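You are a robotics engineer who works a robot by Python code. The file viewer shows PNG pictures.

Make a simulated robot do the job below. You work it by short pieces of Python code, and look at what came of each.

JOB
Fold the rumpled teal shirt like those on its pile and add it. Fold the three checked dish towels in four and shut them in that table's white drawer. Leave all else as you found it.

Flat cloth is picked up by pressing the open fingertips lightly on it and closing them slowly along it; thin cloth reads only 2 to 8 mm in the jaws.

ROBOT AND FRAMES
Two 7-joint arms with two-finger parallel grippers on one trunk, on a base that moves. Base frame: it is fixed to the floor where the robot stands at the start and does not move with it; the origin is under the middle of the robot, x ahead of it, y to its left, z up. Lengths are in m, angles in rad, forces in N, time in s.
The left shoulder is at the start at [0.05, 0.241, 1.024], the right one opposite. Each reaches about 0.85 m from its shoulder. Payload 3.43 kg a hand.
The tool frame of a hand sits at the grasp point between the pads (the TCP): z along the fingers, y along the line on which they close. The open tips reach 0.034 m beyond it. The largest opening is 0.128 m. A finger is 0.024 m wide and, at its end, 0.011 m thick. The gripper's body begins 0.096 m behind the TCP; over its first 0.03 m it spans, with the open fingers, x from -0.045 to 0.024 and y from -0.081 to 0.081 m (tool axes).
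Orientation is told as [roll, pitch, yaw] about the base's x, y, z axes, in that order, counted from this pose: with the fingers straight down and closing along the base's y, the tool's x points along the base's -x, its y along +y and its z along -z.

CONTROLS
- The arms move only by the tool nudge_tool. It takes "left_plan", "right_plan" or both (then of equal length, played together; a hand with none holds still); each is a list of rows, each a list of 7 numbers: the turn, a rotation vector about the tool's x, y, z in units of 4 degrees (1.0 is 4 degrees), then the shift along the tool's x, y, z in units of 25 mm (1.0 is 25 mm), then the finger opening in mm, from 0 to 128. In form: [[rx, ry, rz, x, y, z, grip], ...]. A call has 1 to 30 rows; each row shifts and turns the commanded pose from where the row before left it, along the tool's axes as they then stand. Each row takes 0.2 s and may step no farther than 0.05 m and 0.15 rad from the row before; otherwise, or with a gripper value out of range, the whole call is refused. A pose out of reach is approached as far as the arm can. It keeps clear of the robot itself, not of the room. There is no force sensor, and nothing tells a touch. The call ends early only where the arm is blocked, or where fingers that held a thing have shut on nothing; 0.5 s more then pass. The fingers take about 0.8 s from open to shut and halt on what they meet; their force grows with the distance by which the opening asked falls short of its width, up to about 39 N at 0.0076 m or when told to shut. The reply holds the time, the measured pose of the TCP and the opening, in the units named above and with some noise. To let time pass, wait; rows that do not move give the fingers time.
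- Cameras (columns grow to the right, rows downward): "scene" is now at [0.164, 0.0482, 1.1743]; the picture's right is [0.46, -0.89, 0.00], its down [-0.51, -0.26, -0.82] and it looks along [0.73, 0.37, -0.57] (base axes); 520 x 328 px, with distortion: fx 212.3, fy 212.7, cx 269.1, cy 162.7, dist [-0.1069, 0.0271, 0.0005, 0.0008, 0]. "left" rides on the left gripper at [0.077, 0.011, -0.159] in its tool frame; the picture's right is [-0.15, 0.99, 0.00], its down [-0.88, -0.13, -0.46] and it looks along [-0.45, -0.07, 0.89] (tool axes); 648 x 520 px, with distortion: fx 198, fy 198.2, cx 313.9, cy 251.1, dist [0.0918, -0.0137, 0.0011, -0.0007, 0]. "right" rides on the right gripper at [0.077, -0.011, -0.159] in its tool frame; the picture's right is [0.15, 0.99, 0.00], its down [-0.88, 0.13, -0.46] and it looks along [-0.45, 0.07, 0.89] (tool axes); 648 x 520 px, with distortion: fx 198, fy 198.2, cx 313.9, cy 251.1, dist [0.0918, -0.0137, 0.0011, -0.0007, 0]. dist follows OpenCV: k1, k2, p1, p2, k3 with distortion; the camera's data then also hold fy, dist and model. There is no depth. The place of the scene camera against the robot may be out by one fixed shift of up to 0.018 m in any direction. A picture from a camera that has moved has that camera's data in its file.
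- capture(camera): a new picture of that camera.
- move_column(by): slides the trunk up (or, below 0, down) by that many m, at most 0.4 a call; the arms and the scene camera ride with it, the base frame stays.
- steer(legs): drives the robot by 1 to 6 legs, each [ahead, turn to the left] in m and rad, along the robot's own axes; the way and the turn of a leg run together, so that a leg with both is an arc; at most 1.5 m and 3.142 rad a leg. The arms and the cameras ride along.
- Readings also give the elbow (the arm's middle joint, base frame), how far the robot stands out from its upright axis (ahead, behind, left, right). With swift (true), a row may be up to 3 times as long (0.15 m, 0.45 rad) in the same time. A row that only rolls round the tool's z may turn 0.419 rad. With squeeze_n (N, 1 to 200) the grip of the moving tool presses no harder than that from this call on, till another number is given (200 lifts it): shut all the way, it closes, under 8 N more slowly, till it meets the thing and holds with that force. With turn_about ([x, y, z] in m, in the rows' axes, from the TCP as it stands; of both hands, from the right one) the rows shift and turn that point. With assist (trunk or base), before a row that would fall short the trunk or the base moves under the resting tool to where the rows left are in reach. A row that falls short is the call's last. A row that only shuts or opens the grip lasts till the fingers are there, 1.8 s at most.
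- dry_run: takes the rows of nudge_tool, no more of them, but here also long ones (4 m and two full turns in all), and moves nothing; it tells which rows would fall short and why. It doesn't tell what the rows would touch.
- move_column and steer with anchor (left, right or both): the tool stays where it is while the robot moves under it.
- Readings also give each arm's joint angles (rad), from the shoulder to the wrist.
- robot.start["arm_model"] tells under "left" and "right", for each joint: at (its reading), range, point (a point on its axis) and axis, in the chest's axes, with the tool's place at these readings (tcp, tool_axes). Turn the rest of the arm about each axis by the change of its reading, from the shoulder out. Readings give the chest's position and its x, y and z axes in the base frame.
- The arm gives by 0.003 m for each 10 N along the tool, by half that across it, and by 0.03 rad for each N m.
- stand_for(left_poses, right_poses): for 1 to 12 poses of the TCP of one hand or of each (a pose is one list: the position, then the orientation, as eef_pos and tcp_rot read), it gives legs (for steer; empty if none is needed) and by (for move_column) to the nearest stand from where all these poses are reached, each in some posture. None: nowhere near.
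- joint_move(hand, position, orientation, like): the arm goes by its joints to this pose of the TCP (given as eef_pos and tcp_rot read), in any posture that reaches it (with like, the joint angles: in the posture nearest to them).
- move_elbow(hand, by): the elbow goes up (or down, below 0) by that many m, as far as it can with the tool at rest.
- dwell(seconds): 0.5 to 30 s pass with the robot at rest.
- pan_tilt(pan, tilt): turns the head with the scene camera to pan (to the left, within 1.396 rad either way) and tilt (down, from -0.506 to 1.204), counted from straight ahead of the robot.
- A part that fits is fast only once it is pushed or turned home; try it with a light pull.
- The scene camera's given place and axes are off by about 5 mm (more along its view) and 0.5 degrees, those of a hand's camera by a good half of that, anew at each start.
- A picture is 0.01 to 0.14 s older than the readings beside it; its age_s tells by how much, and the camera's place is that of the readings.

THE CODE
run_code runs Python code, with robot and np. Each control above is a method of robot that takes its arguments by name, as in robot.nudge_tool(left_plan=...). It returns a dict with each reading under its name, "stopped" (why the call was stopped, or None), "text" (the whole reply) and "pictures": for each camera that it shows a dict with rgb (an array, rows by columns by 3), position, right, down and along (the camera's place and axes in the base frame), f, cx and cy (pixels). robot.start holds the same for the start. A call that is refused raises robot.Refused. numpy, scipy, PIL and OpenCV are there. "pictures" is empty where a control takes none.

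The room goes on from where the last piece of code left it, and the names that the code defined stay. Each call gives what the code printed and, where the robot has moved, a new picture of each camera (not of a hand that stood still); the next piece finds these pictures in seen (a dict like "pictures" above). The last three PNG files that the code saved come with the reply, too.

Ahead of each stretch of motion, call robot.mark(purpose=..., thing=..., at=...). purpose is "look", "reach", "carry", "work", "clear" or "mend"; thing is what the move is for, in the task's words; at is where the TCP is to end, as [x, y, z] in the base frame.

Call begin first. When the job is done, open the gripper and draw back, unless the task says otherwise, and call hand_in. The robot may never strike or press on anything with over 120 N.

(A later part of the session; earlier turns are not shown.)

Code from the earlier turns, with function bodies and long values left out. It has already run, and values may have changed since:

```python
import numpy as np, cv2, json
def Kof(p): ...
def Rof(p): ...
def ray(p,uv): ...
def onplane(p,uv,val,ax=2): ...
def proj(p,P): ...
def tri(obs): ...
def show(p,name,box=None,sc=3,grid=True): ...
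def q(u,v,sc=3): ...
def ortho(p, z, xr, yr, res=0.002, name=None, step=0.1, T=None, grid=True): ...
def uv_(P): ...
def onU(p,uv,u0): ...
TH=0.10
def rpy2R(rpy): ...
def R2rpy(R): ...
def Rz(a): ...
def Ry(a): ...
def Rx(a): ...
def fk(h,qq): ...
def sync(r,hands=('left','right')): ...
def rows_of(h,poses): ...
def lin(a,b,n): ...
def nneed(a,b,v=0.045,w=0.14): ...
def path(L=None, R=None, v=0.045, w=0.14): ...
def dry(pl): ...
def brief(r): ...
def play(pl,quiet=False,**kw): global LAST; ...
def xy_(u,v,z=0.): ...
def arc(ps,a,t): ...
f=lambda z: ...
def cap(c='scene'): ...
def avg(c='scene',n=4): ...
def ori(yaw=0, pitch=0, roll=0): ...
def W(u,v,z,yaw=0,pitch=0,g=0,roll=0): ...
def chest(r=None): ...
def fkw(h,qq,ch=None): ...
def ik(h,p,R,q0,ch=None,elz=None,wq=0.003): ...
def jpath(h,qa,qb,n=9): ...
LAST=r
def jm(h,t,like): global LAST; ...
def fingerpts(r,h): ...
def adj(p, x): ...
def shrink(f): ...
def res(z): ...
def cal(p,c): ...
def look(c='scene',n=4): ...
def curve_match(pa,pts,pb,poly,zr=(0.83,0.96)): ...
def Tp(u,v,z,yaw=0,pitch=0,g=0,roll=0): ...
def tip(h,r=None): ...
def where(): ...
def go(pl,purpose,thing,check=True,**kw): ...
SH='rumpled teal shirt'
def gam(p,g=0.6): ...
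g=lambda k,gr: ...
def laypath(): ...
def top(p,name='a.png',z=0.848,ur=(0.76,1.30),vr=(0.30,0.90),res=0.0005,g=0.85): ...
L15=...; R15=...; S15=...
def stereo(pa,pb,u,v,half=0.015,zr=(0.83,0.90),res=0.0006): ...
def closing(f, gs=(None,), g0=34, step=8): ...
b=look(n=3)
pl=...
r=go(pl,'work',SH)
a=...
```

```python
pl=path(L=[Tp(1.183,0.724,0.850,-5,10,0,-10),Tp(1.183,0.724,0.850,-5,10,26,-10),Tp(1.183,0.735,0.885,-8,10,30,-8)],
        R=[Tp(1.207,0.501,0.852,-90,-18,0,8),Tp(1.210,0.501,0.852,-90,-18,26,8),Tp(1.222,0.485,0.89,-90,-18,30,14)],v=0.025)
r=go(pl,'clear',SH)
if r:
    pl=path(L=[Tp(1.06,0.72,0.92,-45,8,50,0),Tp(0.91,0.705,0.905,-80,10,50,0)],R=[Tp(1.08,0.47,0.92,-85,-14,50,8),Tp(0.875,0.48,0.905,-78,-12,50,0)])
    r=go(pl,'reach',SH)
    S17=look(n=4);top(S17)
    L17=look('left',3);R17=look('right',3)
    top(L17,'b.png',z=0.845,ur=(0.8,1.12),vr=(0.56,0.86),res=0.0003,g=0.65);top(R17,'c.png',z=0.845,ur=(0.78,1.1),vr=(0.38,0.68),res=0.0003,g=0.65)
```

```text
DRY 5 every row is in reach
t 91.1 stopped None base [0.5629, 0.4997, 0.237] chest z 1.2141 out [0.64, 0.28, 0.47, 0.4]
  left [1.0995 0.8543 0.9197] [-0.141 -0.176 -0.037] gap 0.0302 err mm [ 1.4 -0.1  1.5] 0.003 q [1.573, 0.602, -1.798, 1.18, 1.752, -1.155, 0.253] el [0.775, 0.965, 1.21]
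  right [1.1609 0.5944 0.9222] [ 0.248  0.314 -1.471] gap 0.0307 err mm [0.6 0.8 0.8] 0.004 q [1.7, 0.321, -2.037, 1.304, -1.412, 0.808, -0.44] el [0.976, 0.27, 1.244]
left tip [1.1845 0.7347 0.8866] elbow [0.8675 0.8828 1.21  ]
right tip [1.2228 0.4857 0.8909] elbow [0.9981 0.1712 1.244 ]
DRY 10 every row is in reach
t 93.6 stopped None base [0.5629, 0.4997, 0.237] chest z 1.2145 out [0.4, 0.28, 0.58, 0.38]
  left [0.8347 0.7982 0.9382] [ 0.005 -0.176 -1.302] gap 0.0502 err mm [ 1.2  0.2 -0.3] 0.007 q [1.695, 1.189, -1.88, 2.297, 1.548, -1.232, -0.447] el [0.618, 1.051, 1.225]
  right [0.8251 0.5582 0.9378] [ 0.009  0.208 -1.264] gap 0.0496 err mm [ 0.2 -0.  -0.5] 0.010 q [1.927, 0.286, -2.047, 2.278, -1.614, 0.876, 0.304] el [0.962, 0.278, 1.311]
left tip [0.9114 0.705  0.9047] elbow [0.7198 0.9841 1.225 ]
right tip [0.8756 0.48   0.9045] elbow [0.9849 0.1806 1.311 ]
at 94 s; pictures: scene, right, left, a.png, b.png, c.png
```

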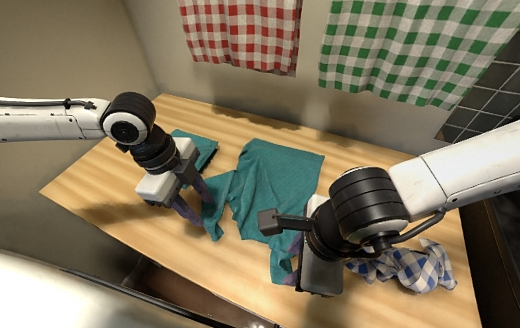

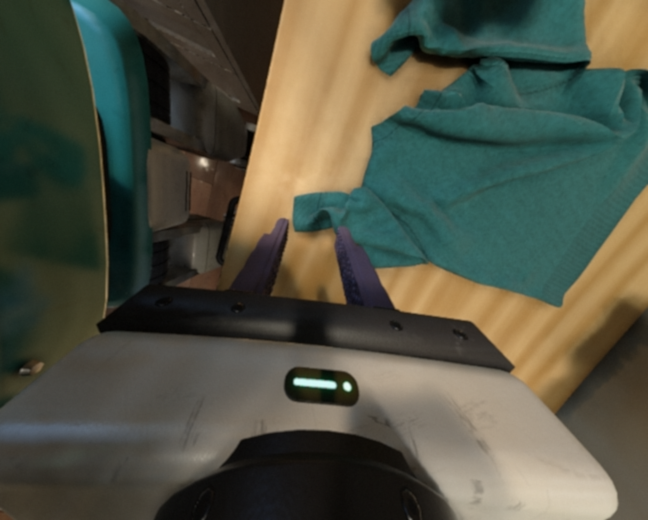

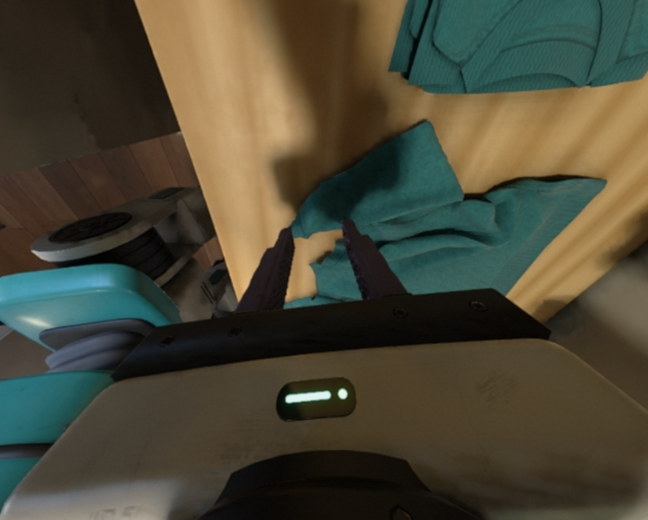

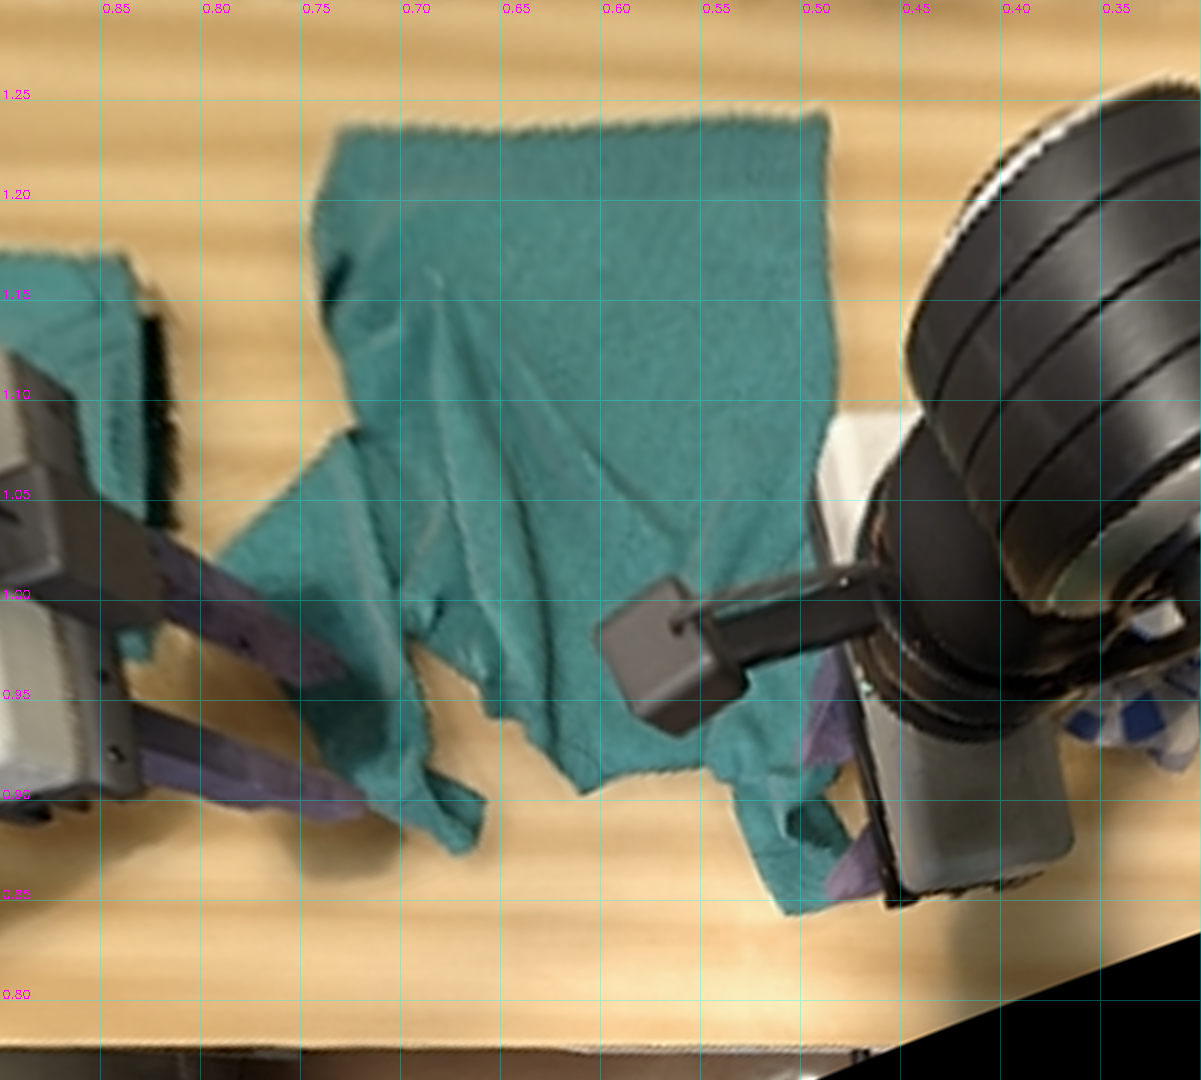

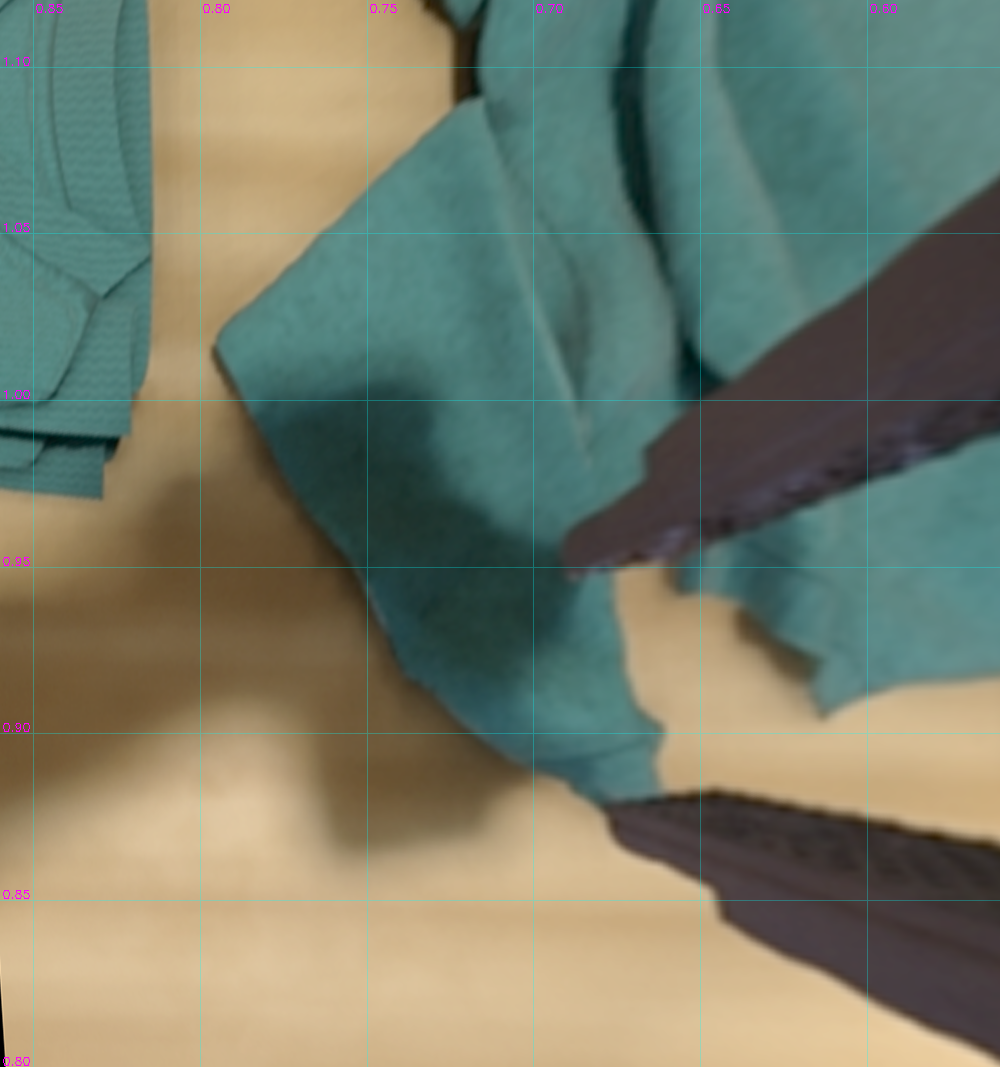

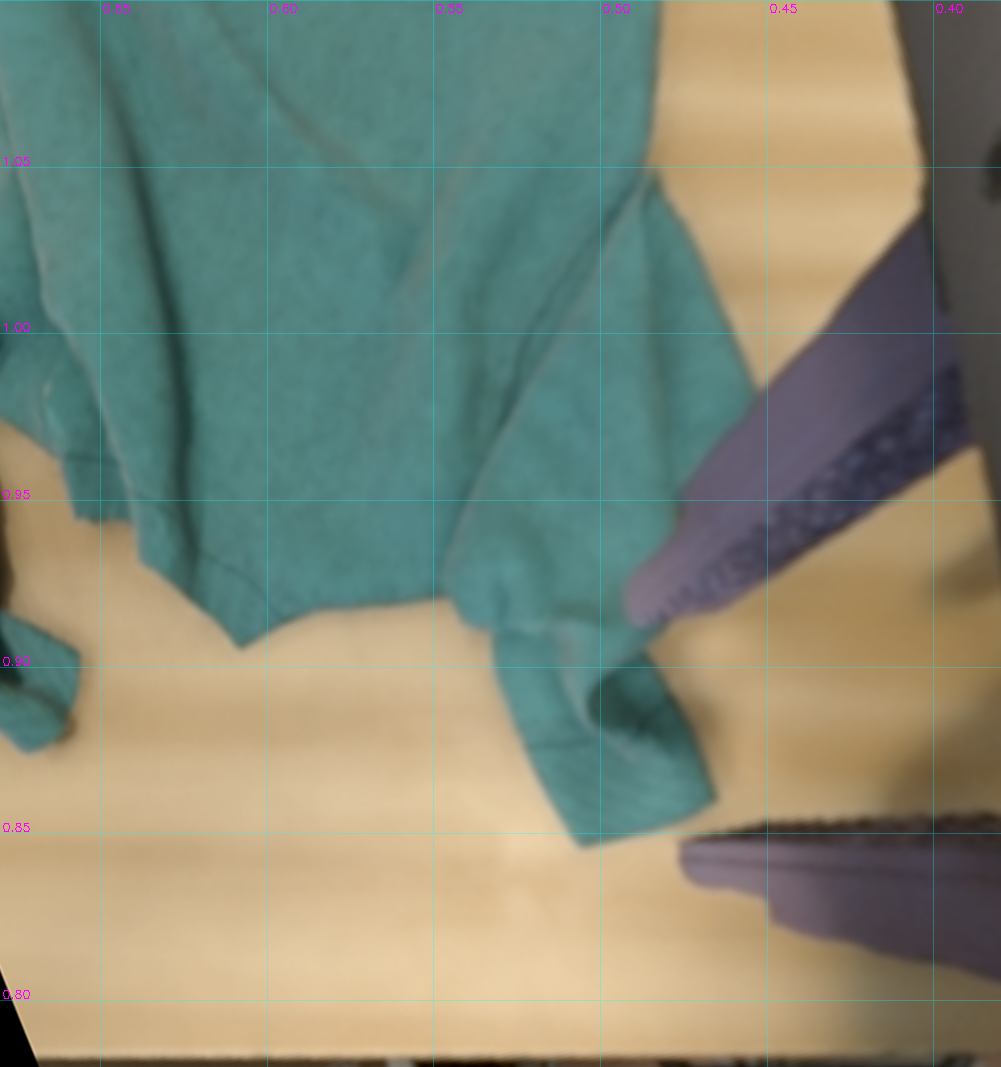

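```python
fl=lambda z,g:Tp(0.897,0.671,z,-52,7,g,0)
fr=lambda z,g:Tp(0.867,0.489,z,-72,-7,g,0)
pl=path(L=[fl(0.862,44),fl(0.838,44)],R=[fr(0.862,44),fr(0.838,44)],v=[0.03,0.012])
r=go(pl,'reach',SH)
if r:
    a=look('left',2);show(gam(a,0.6),'a.png',box=(240,150,400,300),sc=6)
    a=look('right',2);show(gam(a,0.6),'b.png',box=(240,150,400,300),sc=6)
```

```text
DRY 7 every row is in reach
t 95.8 stopped None base [0.5629, 0.4997, 0.237] chest z 1.2154 out [0.42, 0.28, 0.56, 0.33]
  left [0.8238 0.7598 0.8774] [ 0.016 -0.126 -0.811] gap 0.0438 err mm [ 1.1 -0.4  5.7] 0.016 q [1.534, 1.005, -1.967, 2.354, 1.185, -1.175, 0.372] el [0.671, 1.035, 1.201]
  right [0.8169 0.5706 0.8769] [ 0.026  0.126 -1.157] gap 0.0438 err mm [1.4 1.3 5.2] 0.026 q [1.81, 0.099, -2.145, 2.155, -1.745, 0.871, 0.316] el [0.966, 0.336, 1.278]
left tip [0.8986 0.6707 0.8437] elbow [0.771  0.9628 1.201 ]
right tip [0.8693 0.4905 0.8432] elbow [0.9947 0.2379 1.278 ]
at 96 s; pictures: scene, right, left, a.png, b.png
```

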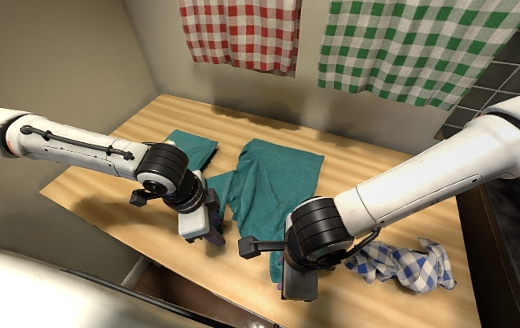

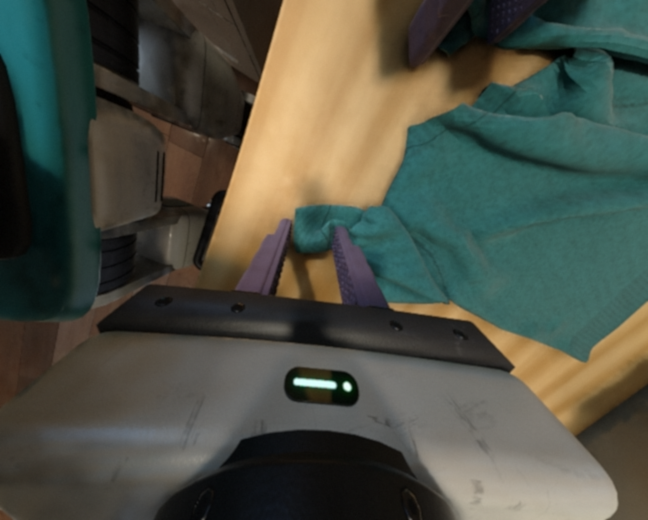

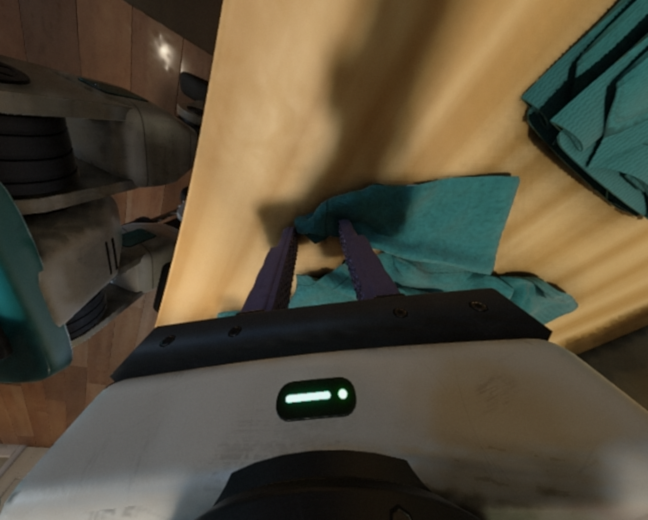

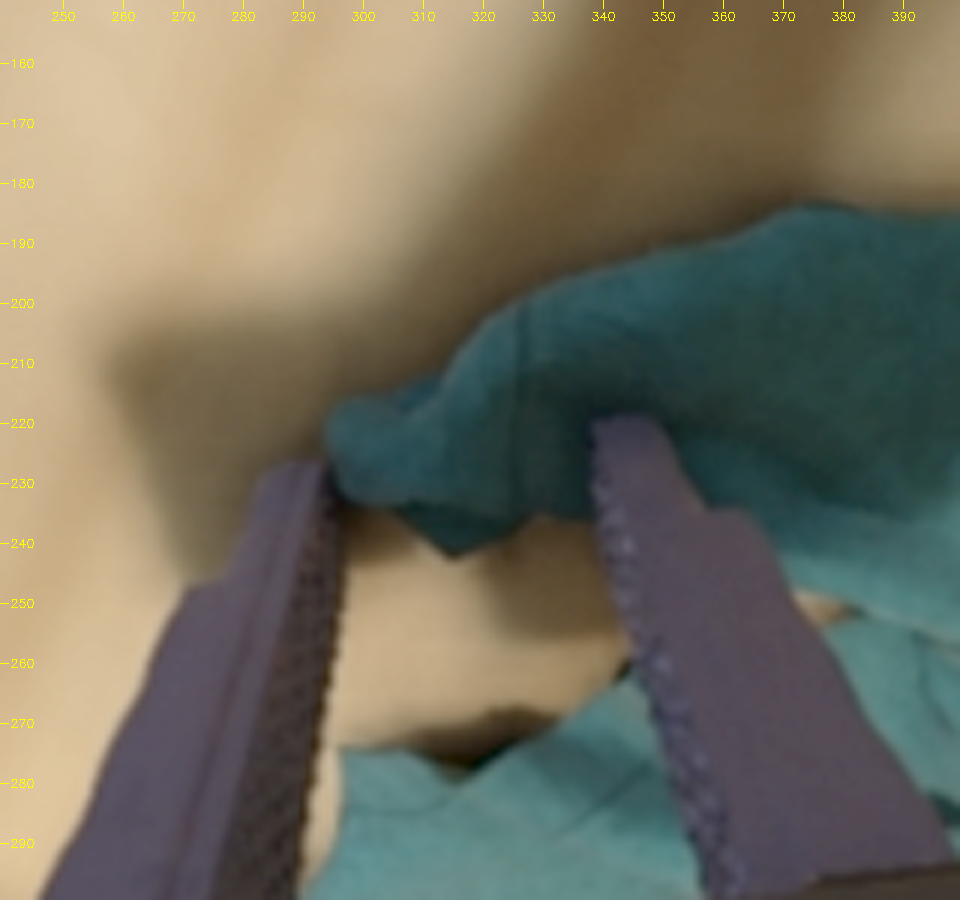

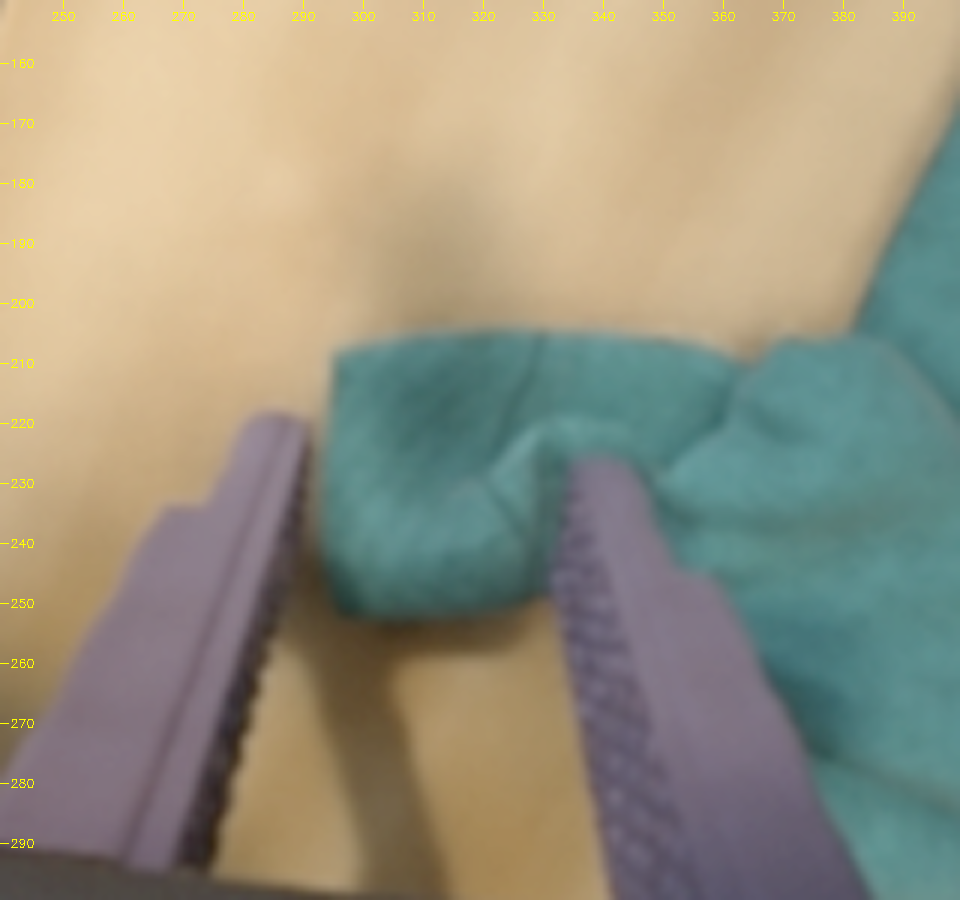

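```python
ZT=0.839
pl={'left':closing(lambda f,g:fl(0.841,g),g0=44,step=8),'right':closing(lambda f,g:fr(0.841,g),g0=44,step=8)}
r=go(pl,'reach',SH,check=False)
a=look('left',2);show(gam(a,0.6),'a.png',box=(240,150,400,300),sc=6)
a=look('right',2);show(gam(a,0.6),'b.png',box=(240,150,400,300),sc=6)
```

```text
t 98.8 stopped None base [0.5629, 0.4997, 0.237] chest z 1.2153 out [0.42, 0.28, 0.56, 0.33]
  left [0.8251 0.7601 0.878 ] [ 0.007 -0.124 -0.812] gap 0.0043 err mm [ 2.4 -0.1  3.3] 0.008 q [1.536, 1.005, -1.962, 2.349, 1.203, -1.176, 0.361] el [0.671, 1.035, 1.201]
  right [0.8172 0.5709 0.8778] [ 0.012  0.127 -1.157] gap 0.0038 err mm [1.7 1.6 3.1] 0.013 q [1.81, 0.106, -2.14, 2.15, -1.721, 0.869, 0.29] el [0.966, 0.334, 1.278]
left tip [0.8996 0.6708 0.8443] elbow [0.771  0.9628 1.201 ]
right tip [0.8692 0.4907 0.8441] elbow [0.9945 0.2359 1.278 ]
at 100 s; pictures: scene, right, left, a.png, b.png
```

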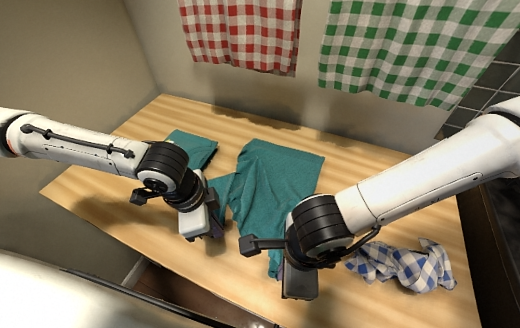

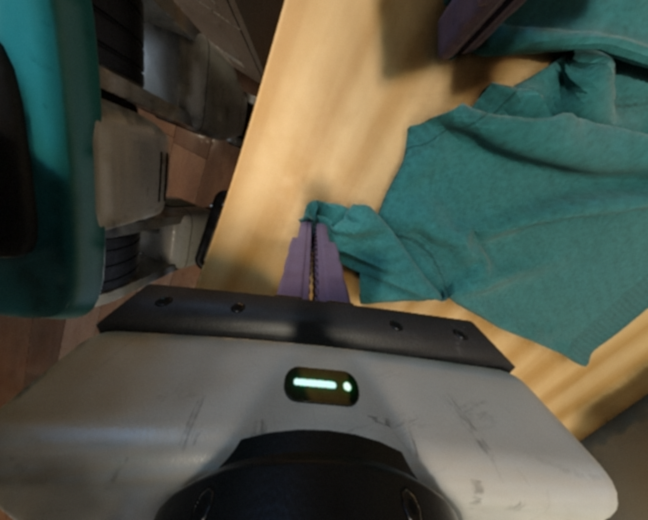

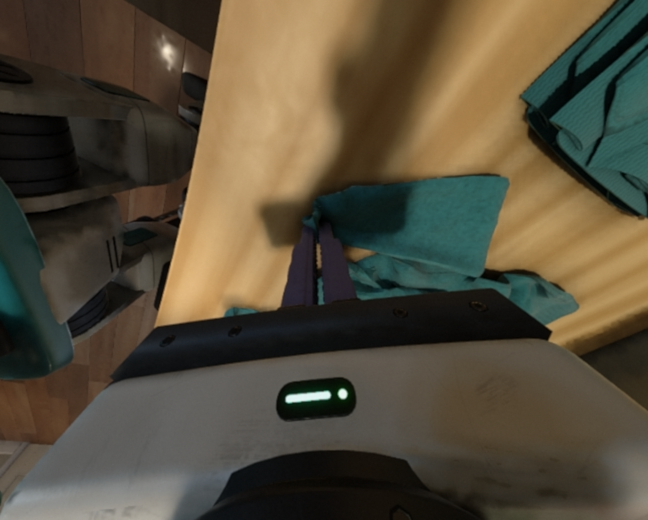

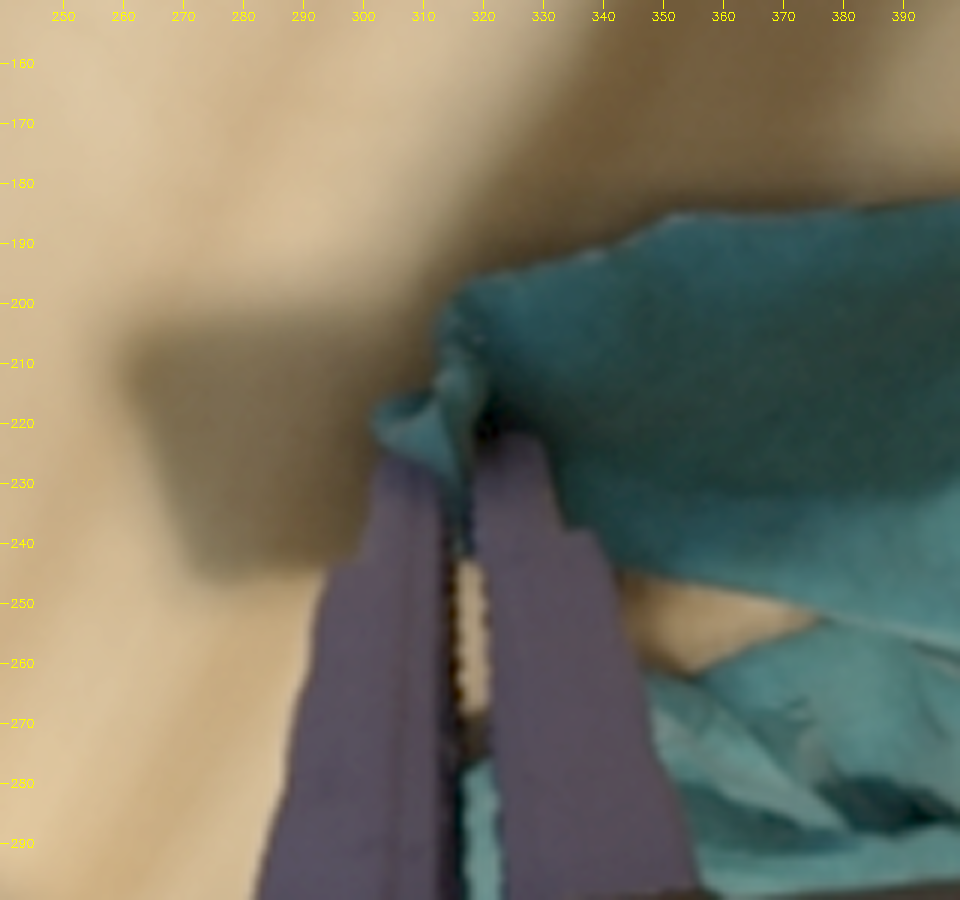

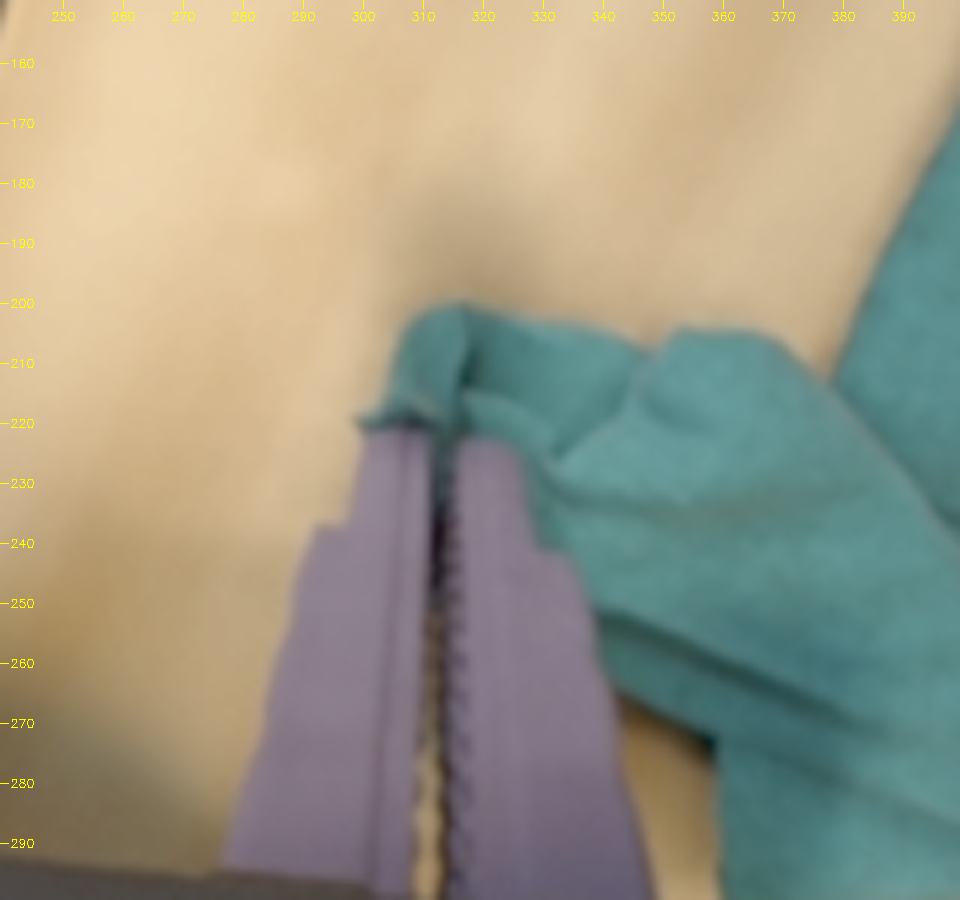

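```python
pl=path(L=[Tp(0.915,0.72,0.91,-40,5,0,0),Tp(0.93,0.81,0.935,-20,5,0,-8),Tp(0.95,0.872,0.928,-5,5,0,-15)],
        R=[Tp(0.90,0.47,0.91,-100,-5,0,0),Tp(0.93,0.405,0.935,-135,-3,0,-5),Tp(0.95,0.346,0.928,-165,-3,0,-15)],v=0.035)
r=go(pl,'work',SH)
if r:
    S18=look(n=4);top(S18);show(gam(S18,0.8),'b.png',box=(130,110,400,300),sc=5)
```

```text
DRY 13 every row is in reach
t 102.6 stopped None base [0.5629, 0.4997, 0.237] chest z 1.2138 out [0.44, 0.28, 0.61, 0.55]
  left [0.856  0.9716 0.9612] [-0.257 -0.093  0.011] gap 0.0041 err mm [0.8 0.4 0.5] 0.008 q [1.723, 1.454, -1.817, 1.847, 1.806, -1.347, 0.113] el [0.536, 1.058, 1.217]
  right [0.9124 0.4312 0.9602] [-0.264  0.056 -2.777] gap 0.0035 err mm [ 0.2  0.9 -0.6] 0.005 q [2.039, 0.934, -2.196, 2.351, -1.484, 0.948, 1.164] el [0.9, 0.088, 1.292]
left tip [0.951  0.8724 0.9285] elbow [0.6389 0.9992 1.217 ]
right tip [0.9503 0.347  0.9274] elbow [ 0.9043 -0.0023  1.292 ]
at 103 s; pictures: scene, right, left, a.png, b.png
```

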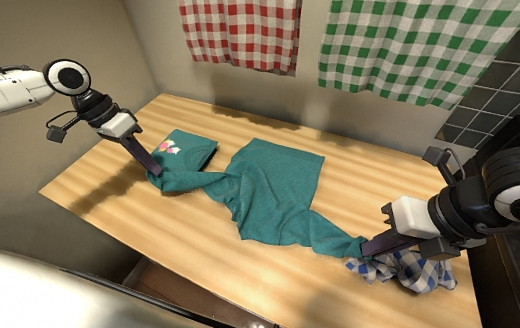

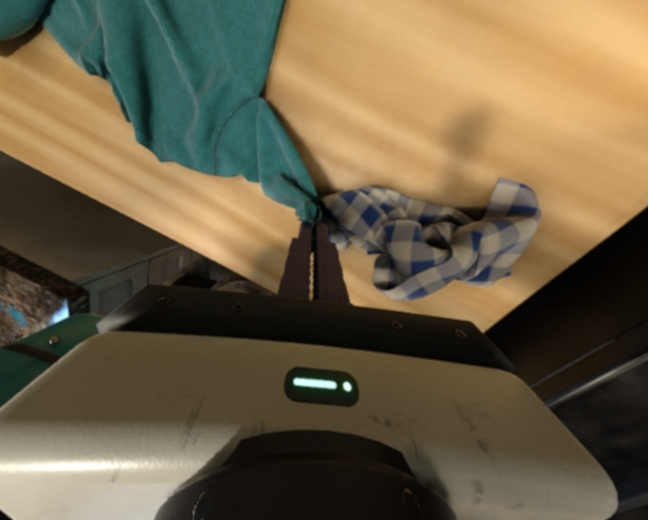

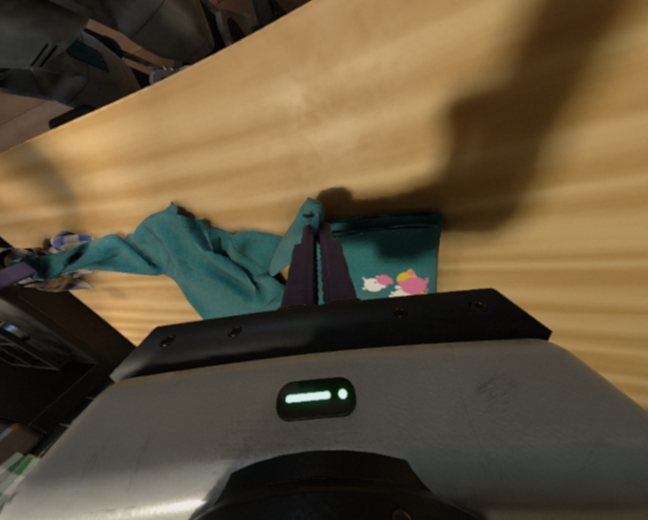

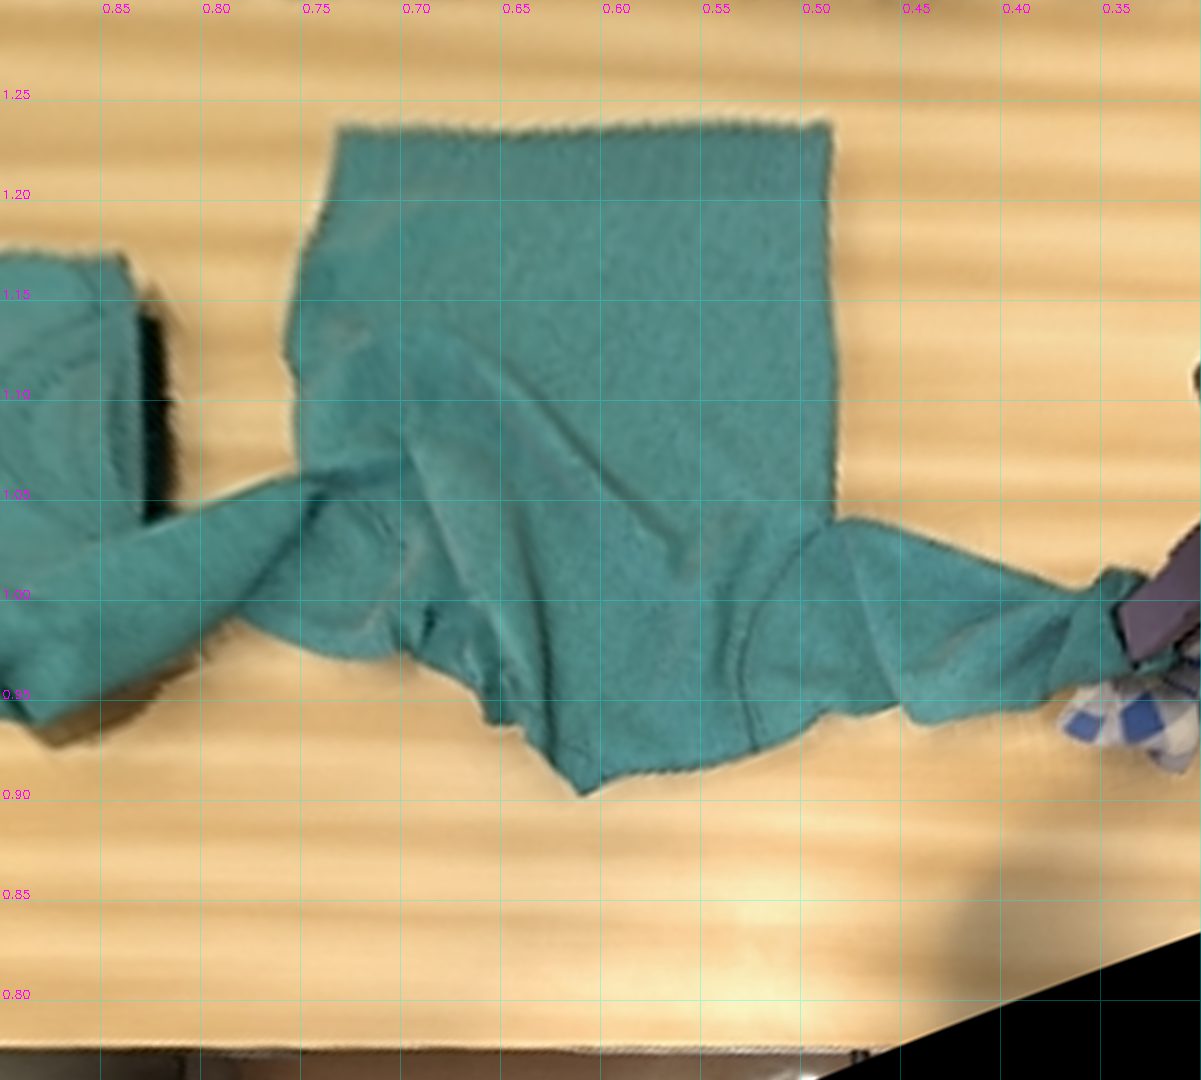

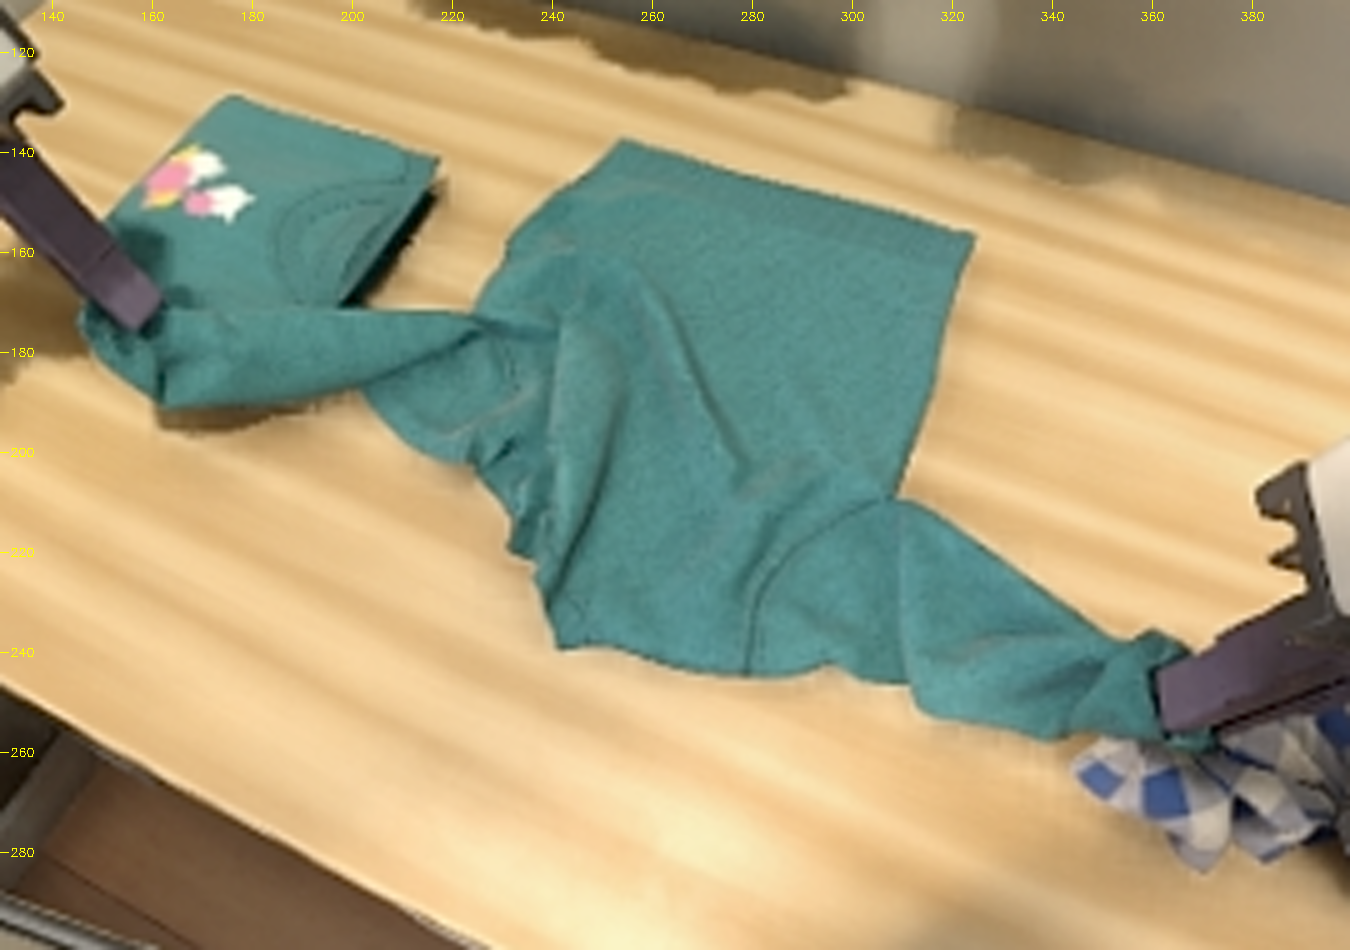

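```python
pl=path(L=[Tp(0.895,0.895,0.885,5,5,0,-20)],R=[Tp(0.955,0.325,0.912,-165,-3,0,-15)],v=0.02)
r=go(pl,'work',SH)
if r:
    S18=look(n=4);top(S18);a=look('left',2);top(a,'b.png',g=0.65);a=look('right',2);top(a,'c.png',g=0.65)
```

```text
DRY 4 every row is in reach
t 103.9 stopped None base [0.563, 0.4997, 0.237] chest z 1.2146 out [0.42, 0.28, 0.61, 0.56]
  left [0.7976 0.9907 0.9165] [-0.347 -0.087  0.187] gap 0.0041 err mm [ 1.3 -0.1 -0.3] 0.002 q [1.632, 1.665, -1.878, 1.894, 1.834, -1.206, 0.07] el [0.472, 1.047, 1.208]
  right [0.9197 0.4107 0.9443] [-0.264  0.058 -2.782] gap 0.0035 err mm [ 0.4  0.8 -0.5] 0.006 q [1.957, 1.031, -2.175, 2.342, -1.545, 0.981, 1.096] el [0.888, 0.067, 1.269]
left tip [0.8963 0.8948 0.8846] elbow [0.5742 0.9946 1.208 ]
right tip [0.9557 0.3259 0.9115] elbow [ 0.8903 -0.022   1.269 ]
at 104 s; pictures: scene, right, left, a.png, b.png, c.png
```

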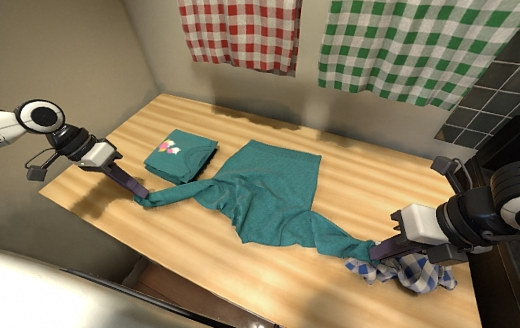

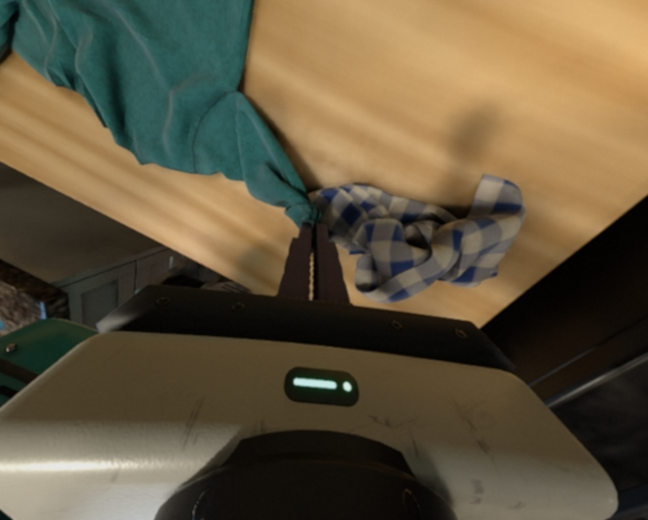

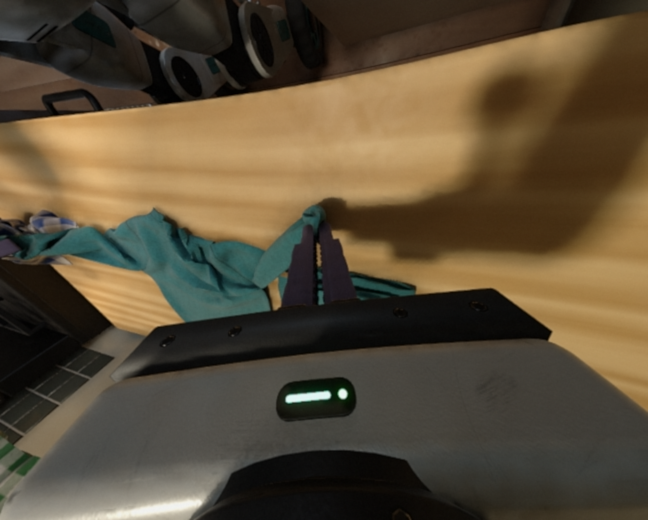

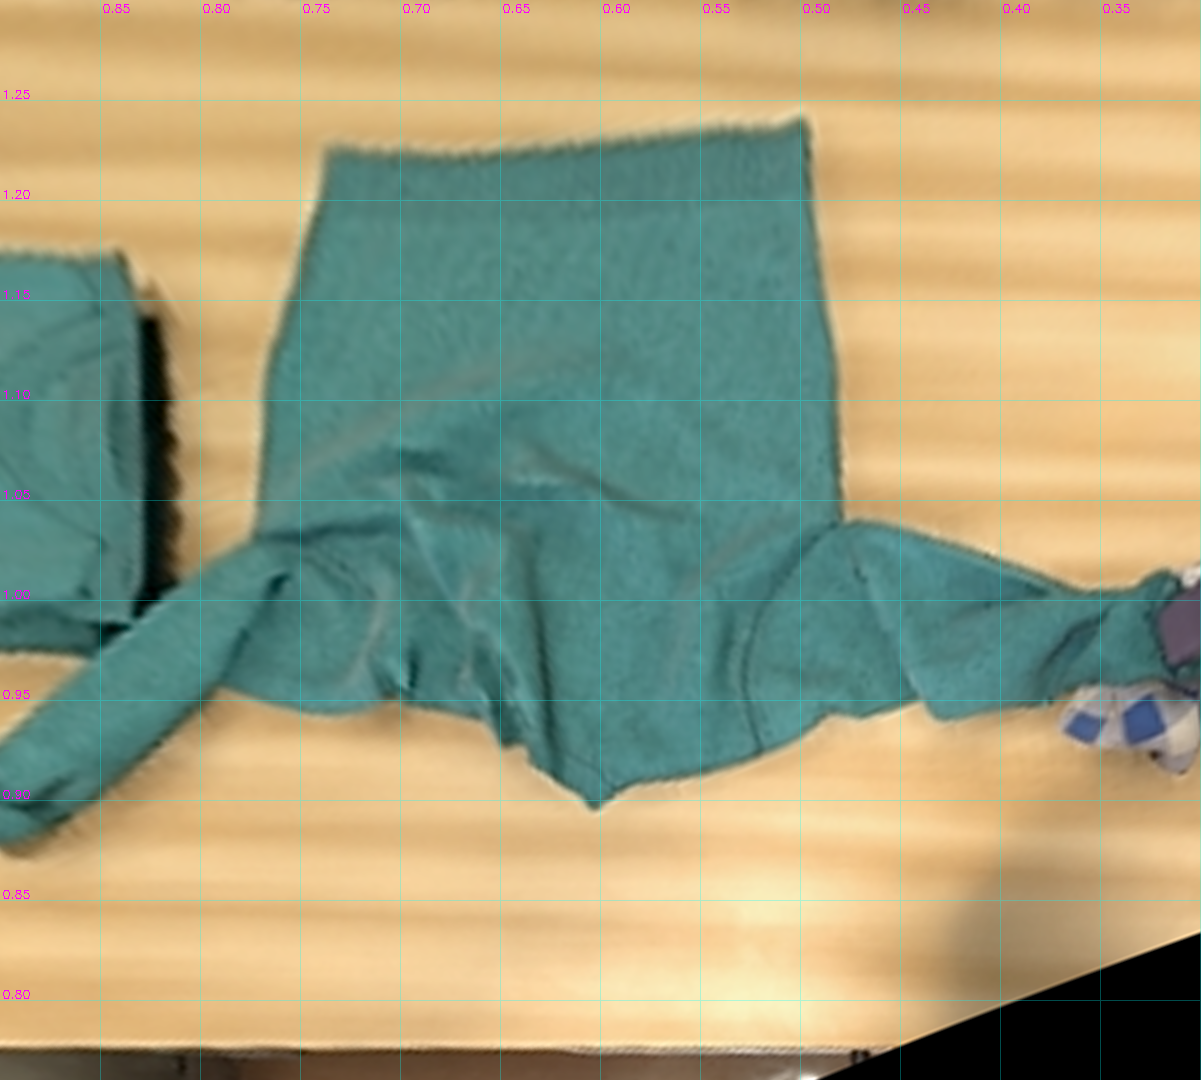

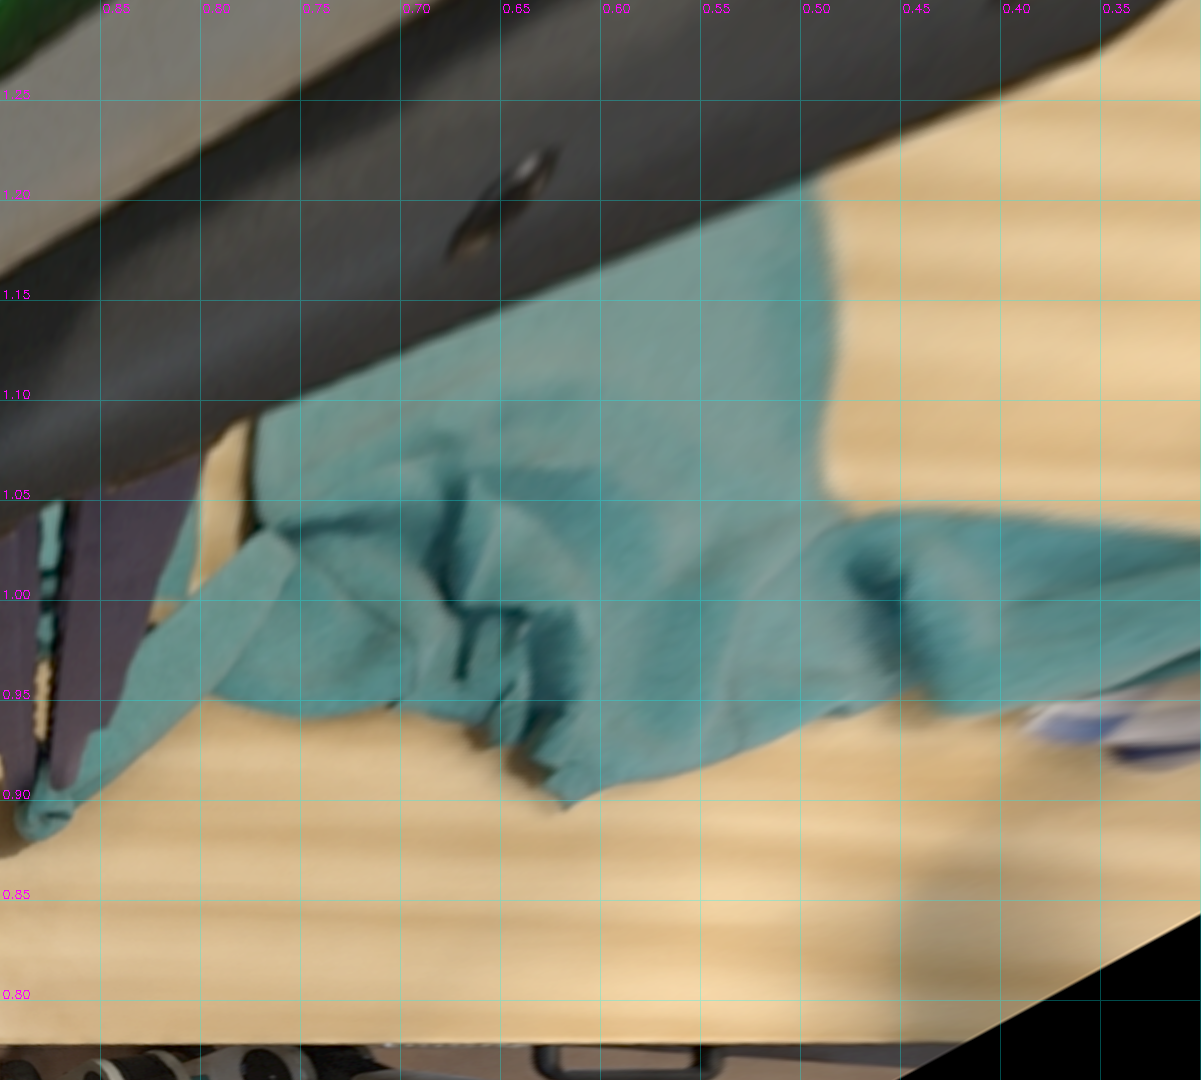

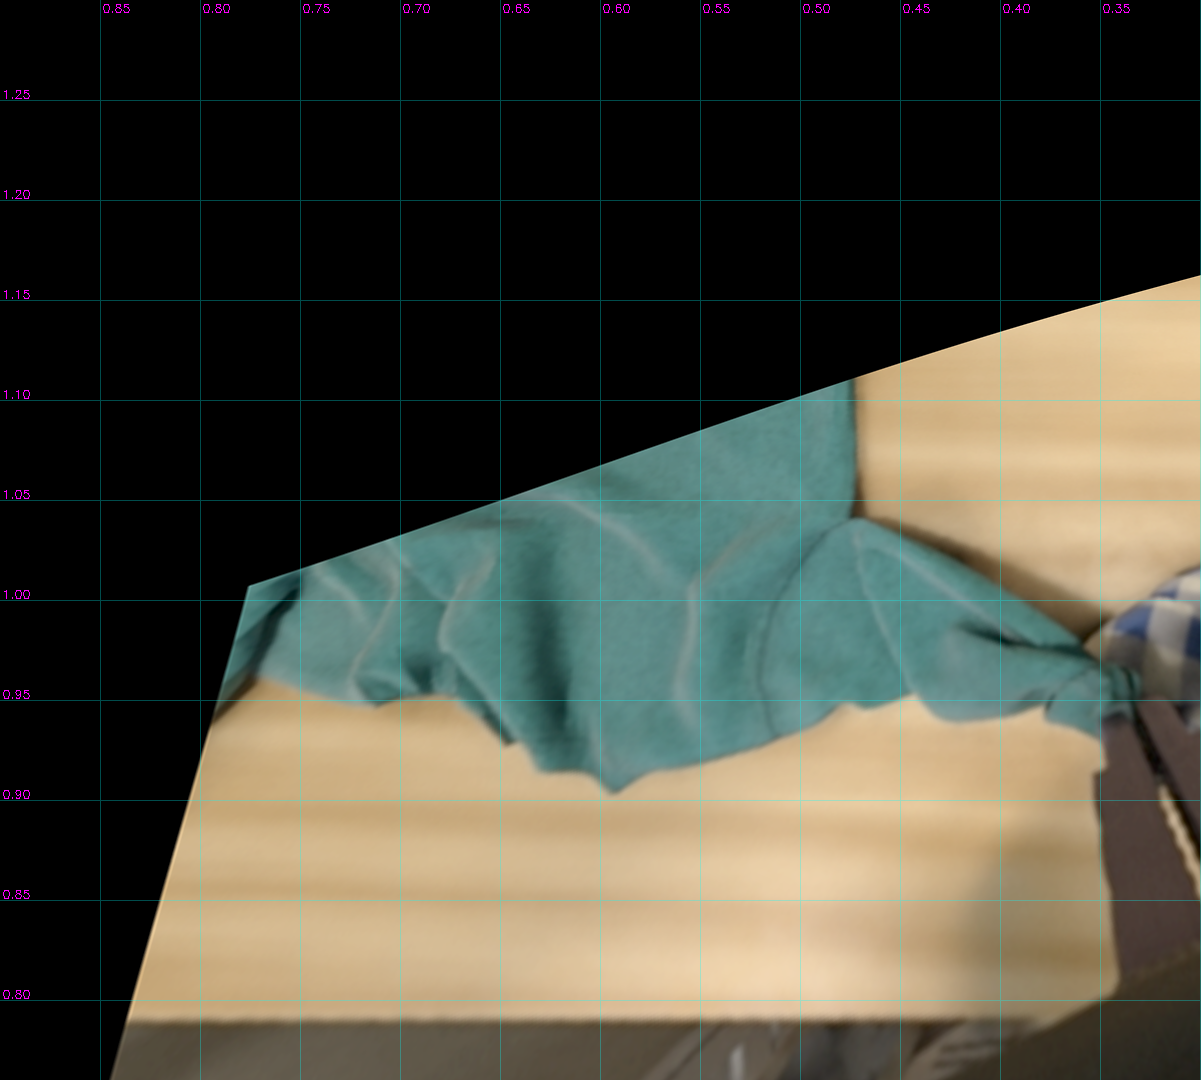

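```python
pl=path(R=[Tp(1.03,0.37,0.975,-170,-6,0,-12),Tp(1.085,0.47,1.055,-178,-10,0,-15),Tp(1.095,0.555,1.068,-183,-12,0,-20),Tp(1.10,0.64,1.02,-187,-12,0,-26),Tp(1.108,0.725,0.93,-190,-14,0,-33)],v=0.03)
r=go(pl,'work',SH)
if r:
    S19=look(n=4);top(S19);a=look('right',2);show(gam(a,0.65),'b.png',sc=2)
```

```text
DRY 21 every row is in reach
t 108.7 stopped None base [0.5629, 0.4997, 0.237] chest z 1.2145 out [0.55, 0.28, 0.61, 0.3]
  left [0.798  0.9906 0.9169] [-0.347 -0.087  0.185] gap 0.0041 err mm [ 1.7 -0.2  0.1] 0.003 q [1.634, 1.663, -1.878, 1.892, 1.834, -1.21, 0.072] el [0.472, 1.047, 1.208]
  right [1.0217 0.8149 0.9583] [-0.581  0.25   3.068] gap 0.0035 err mm [-0.1  0.9  0.6] 0.008 q [1.772, -0.157, -2.053, 1.295, -1.646, 0.611, 1.852] el [0.943, 0.413, 1.266]
left tip [0.8967 0.8947 0.885 ] elbow [0.5742 0.9946 1.208 ]
right tip [1.1081 0.726  0.9308] elbow [0.9795 0.3168 1.266 ]
at 109 s; pictures: scene, right, a.png, b.png
```

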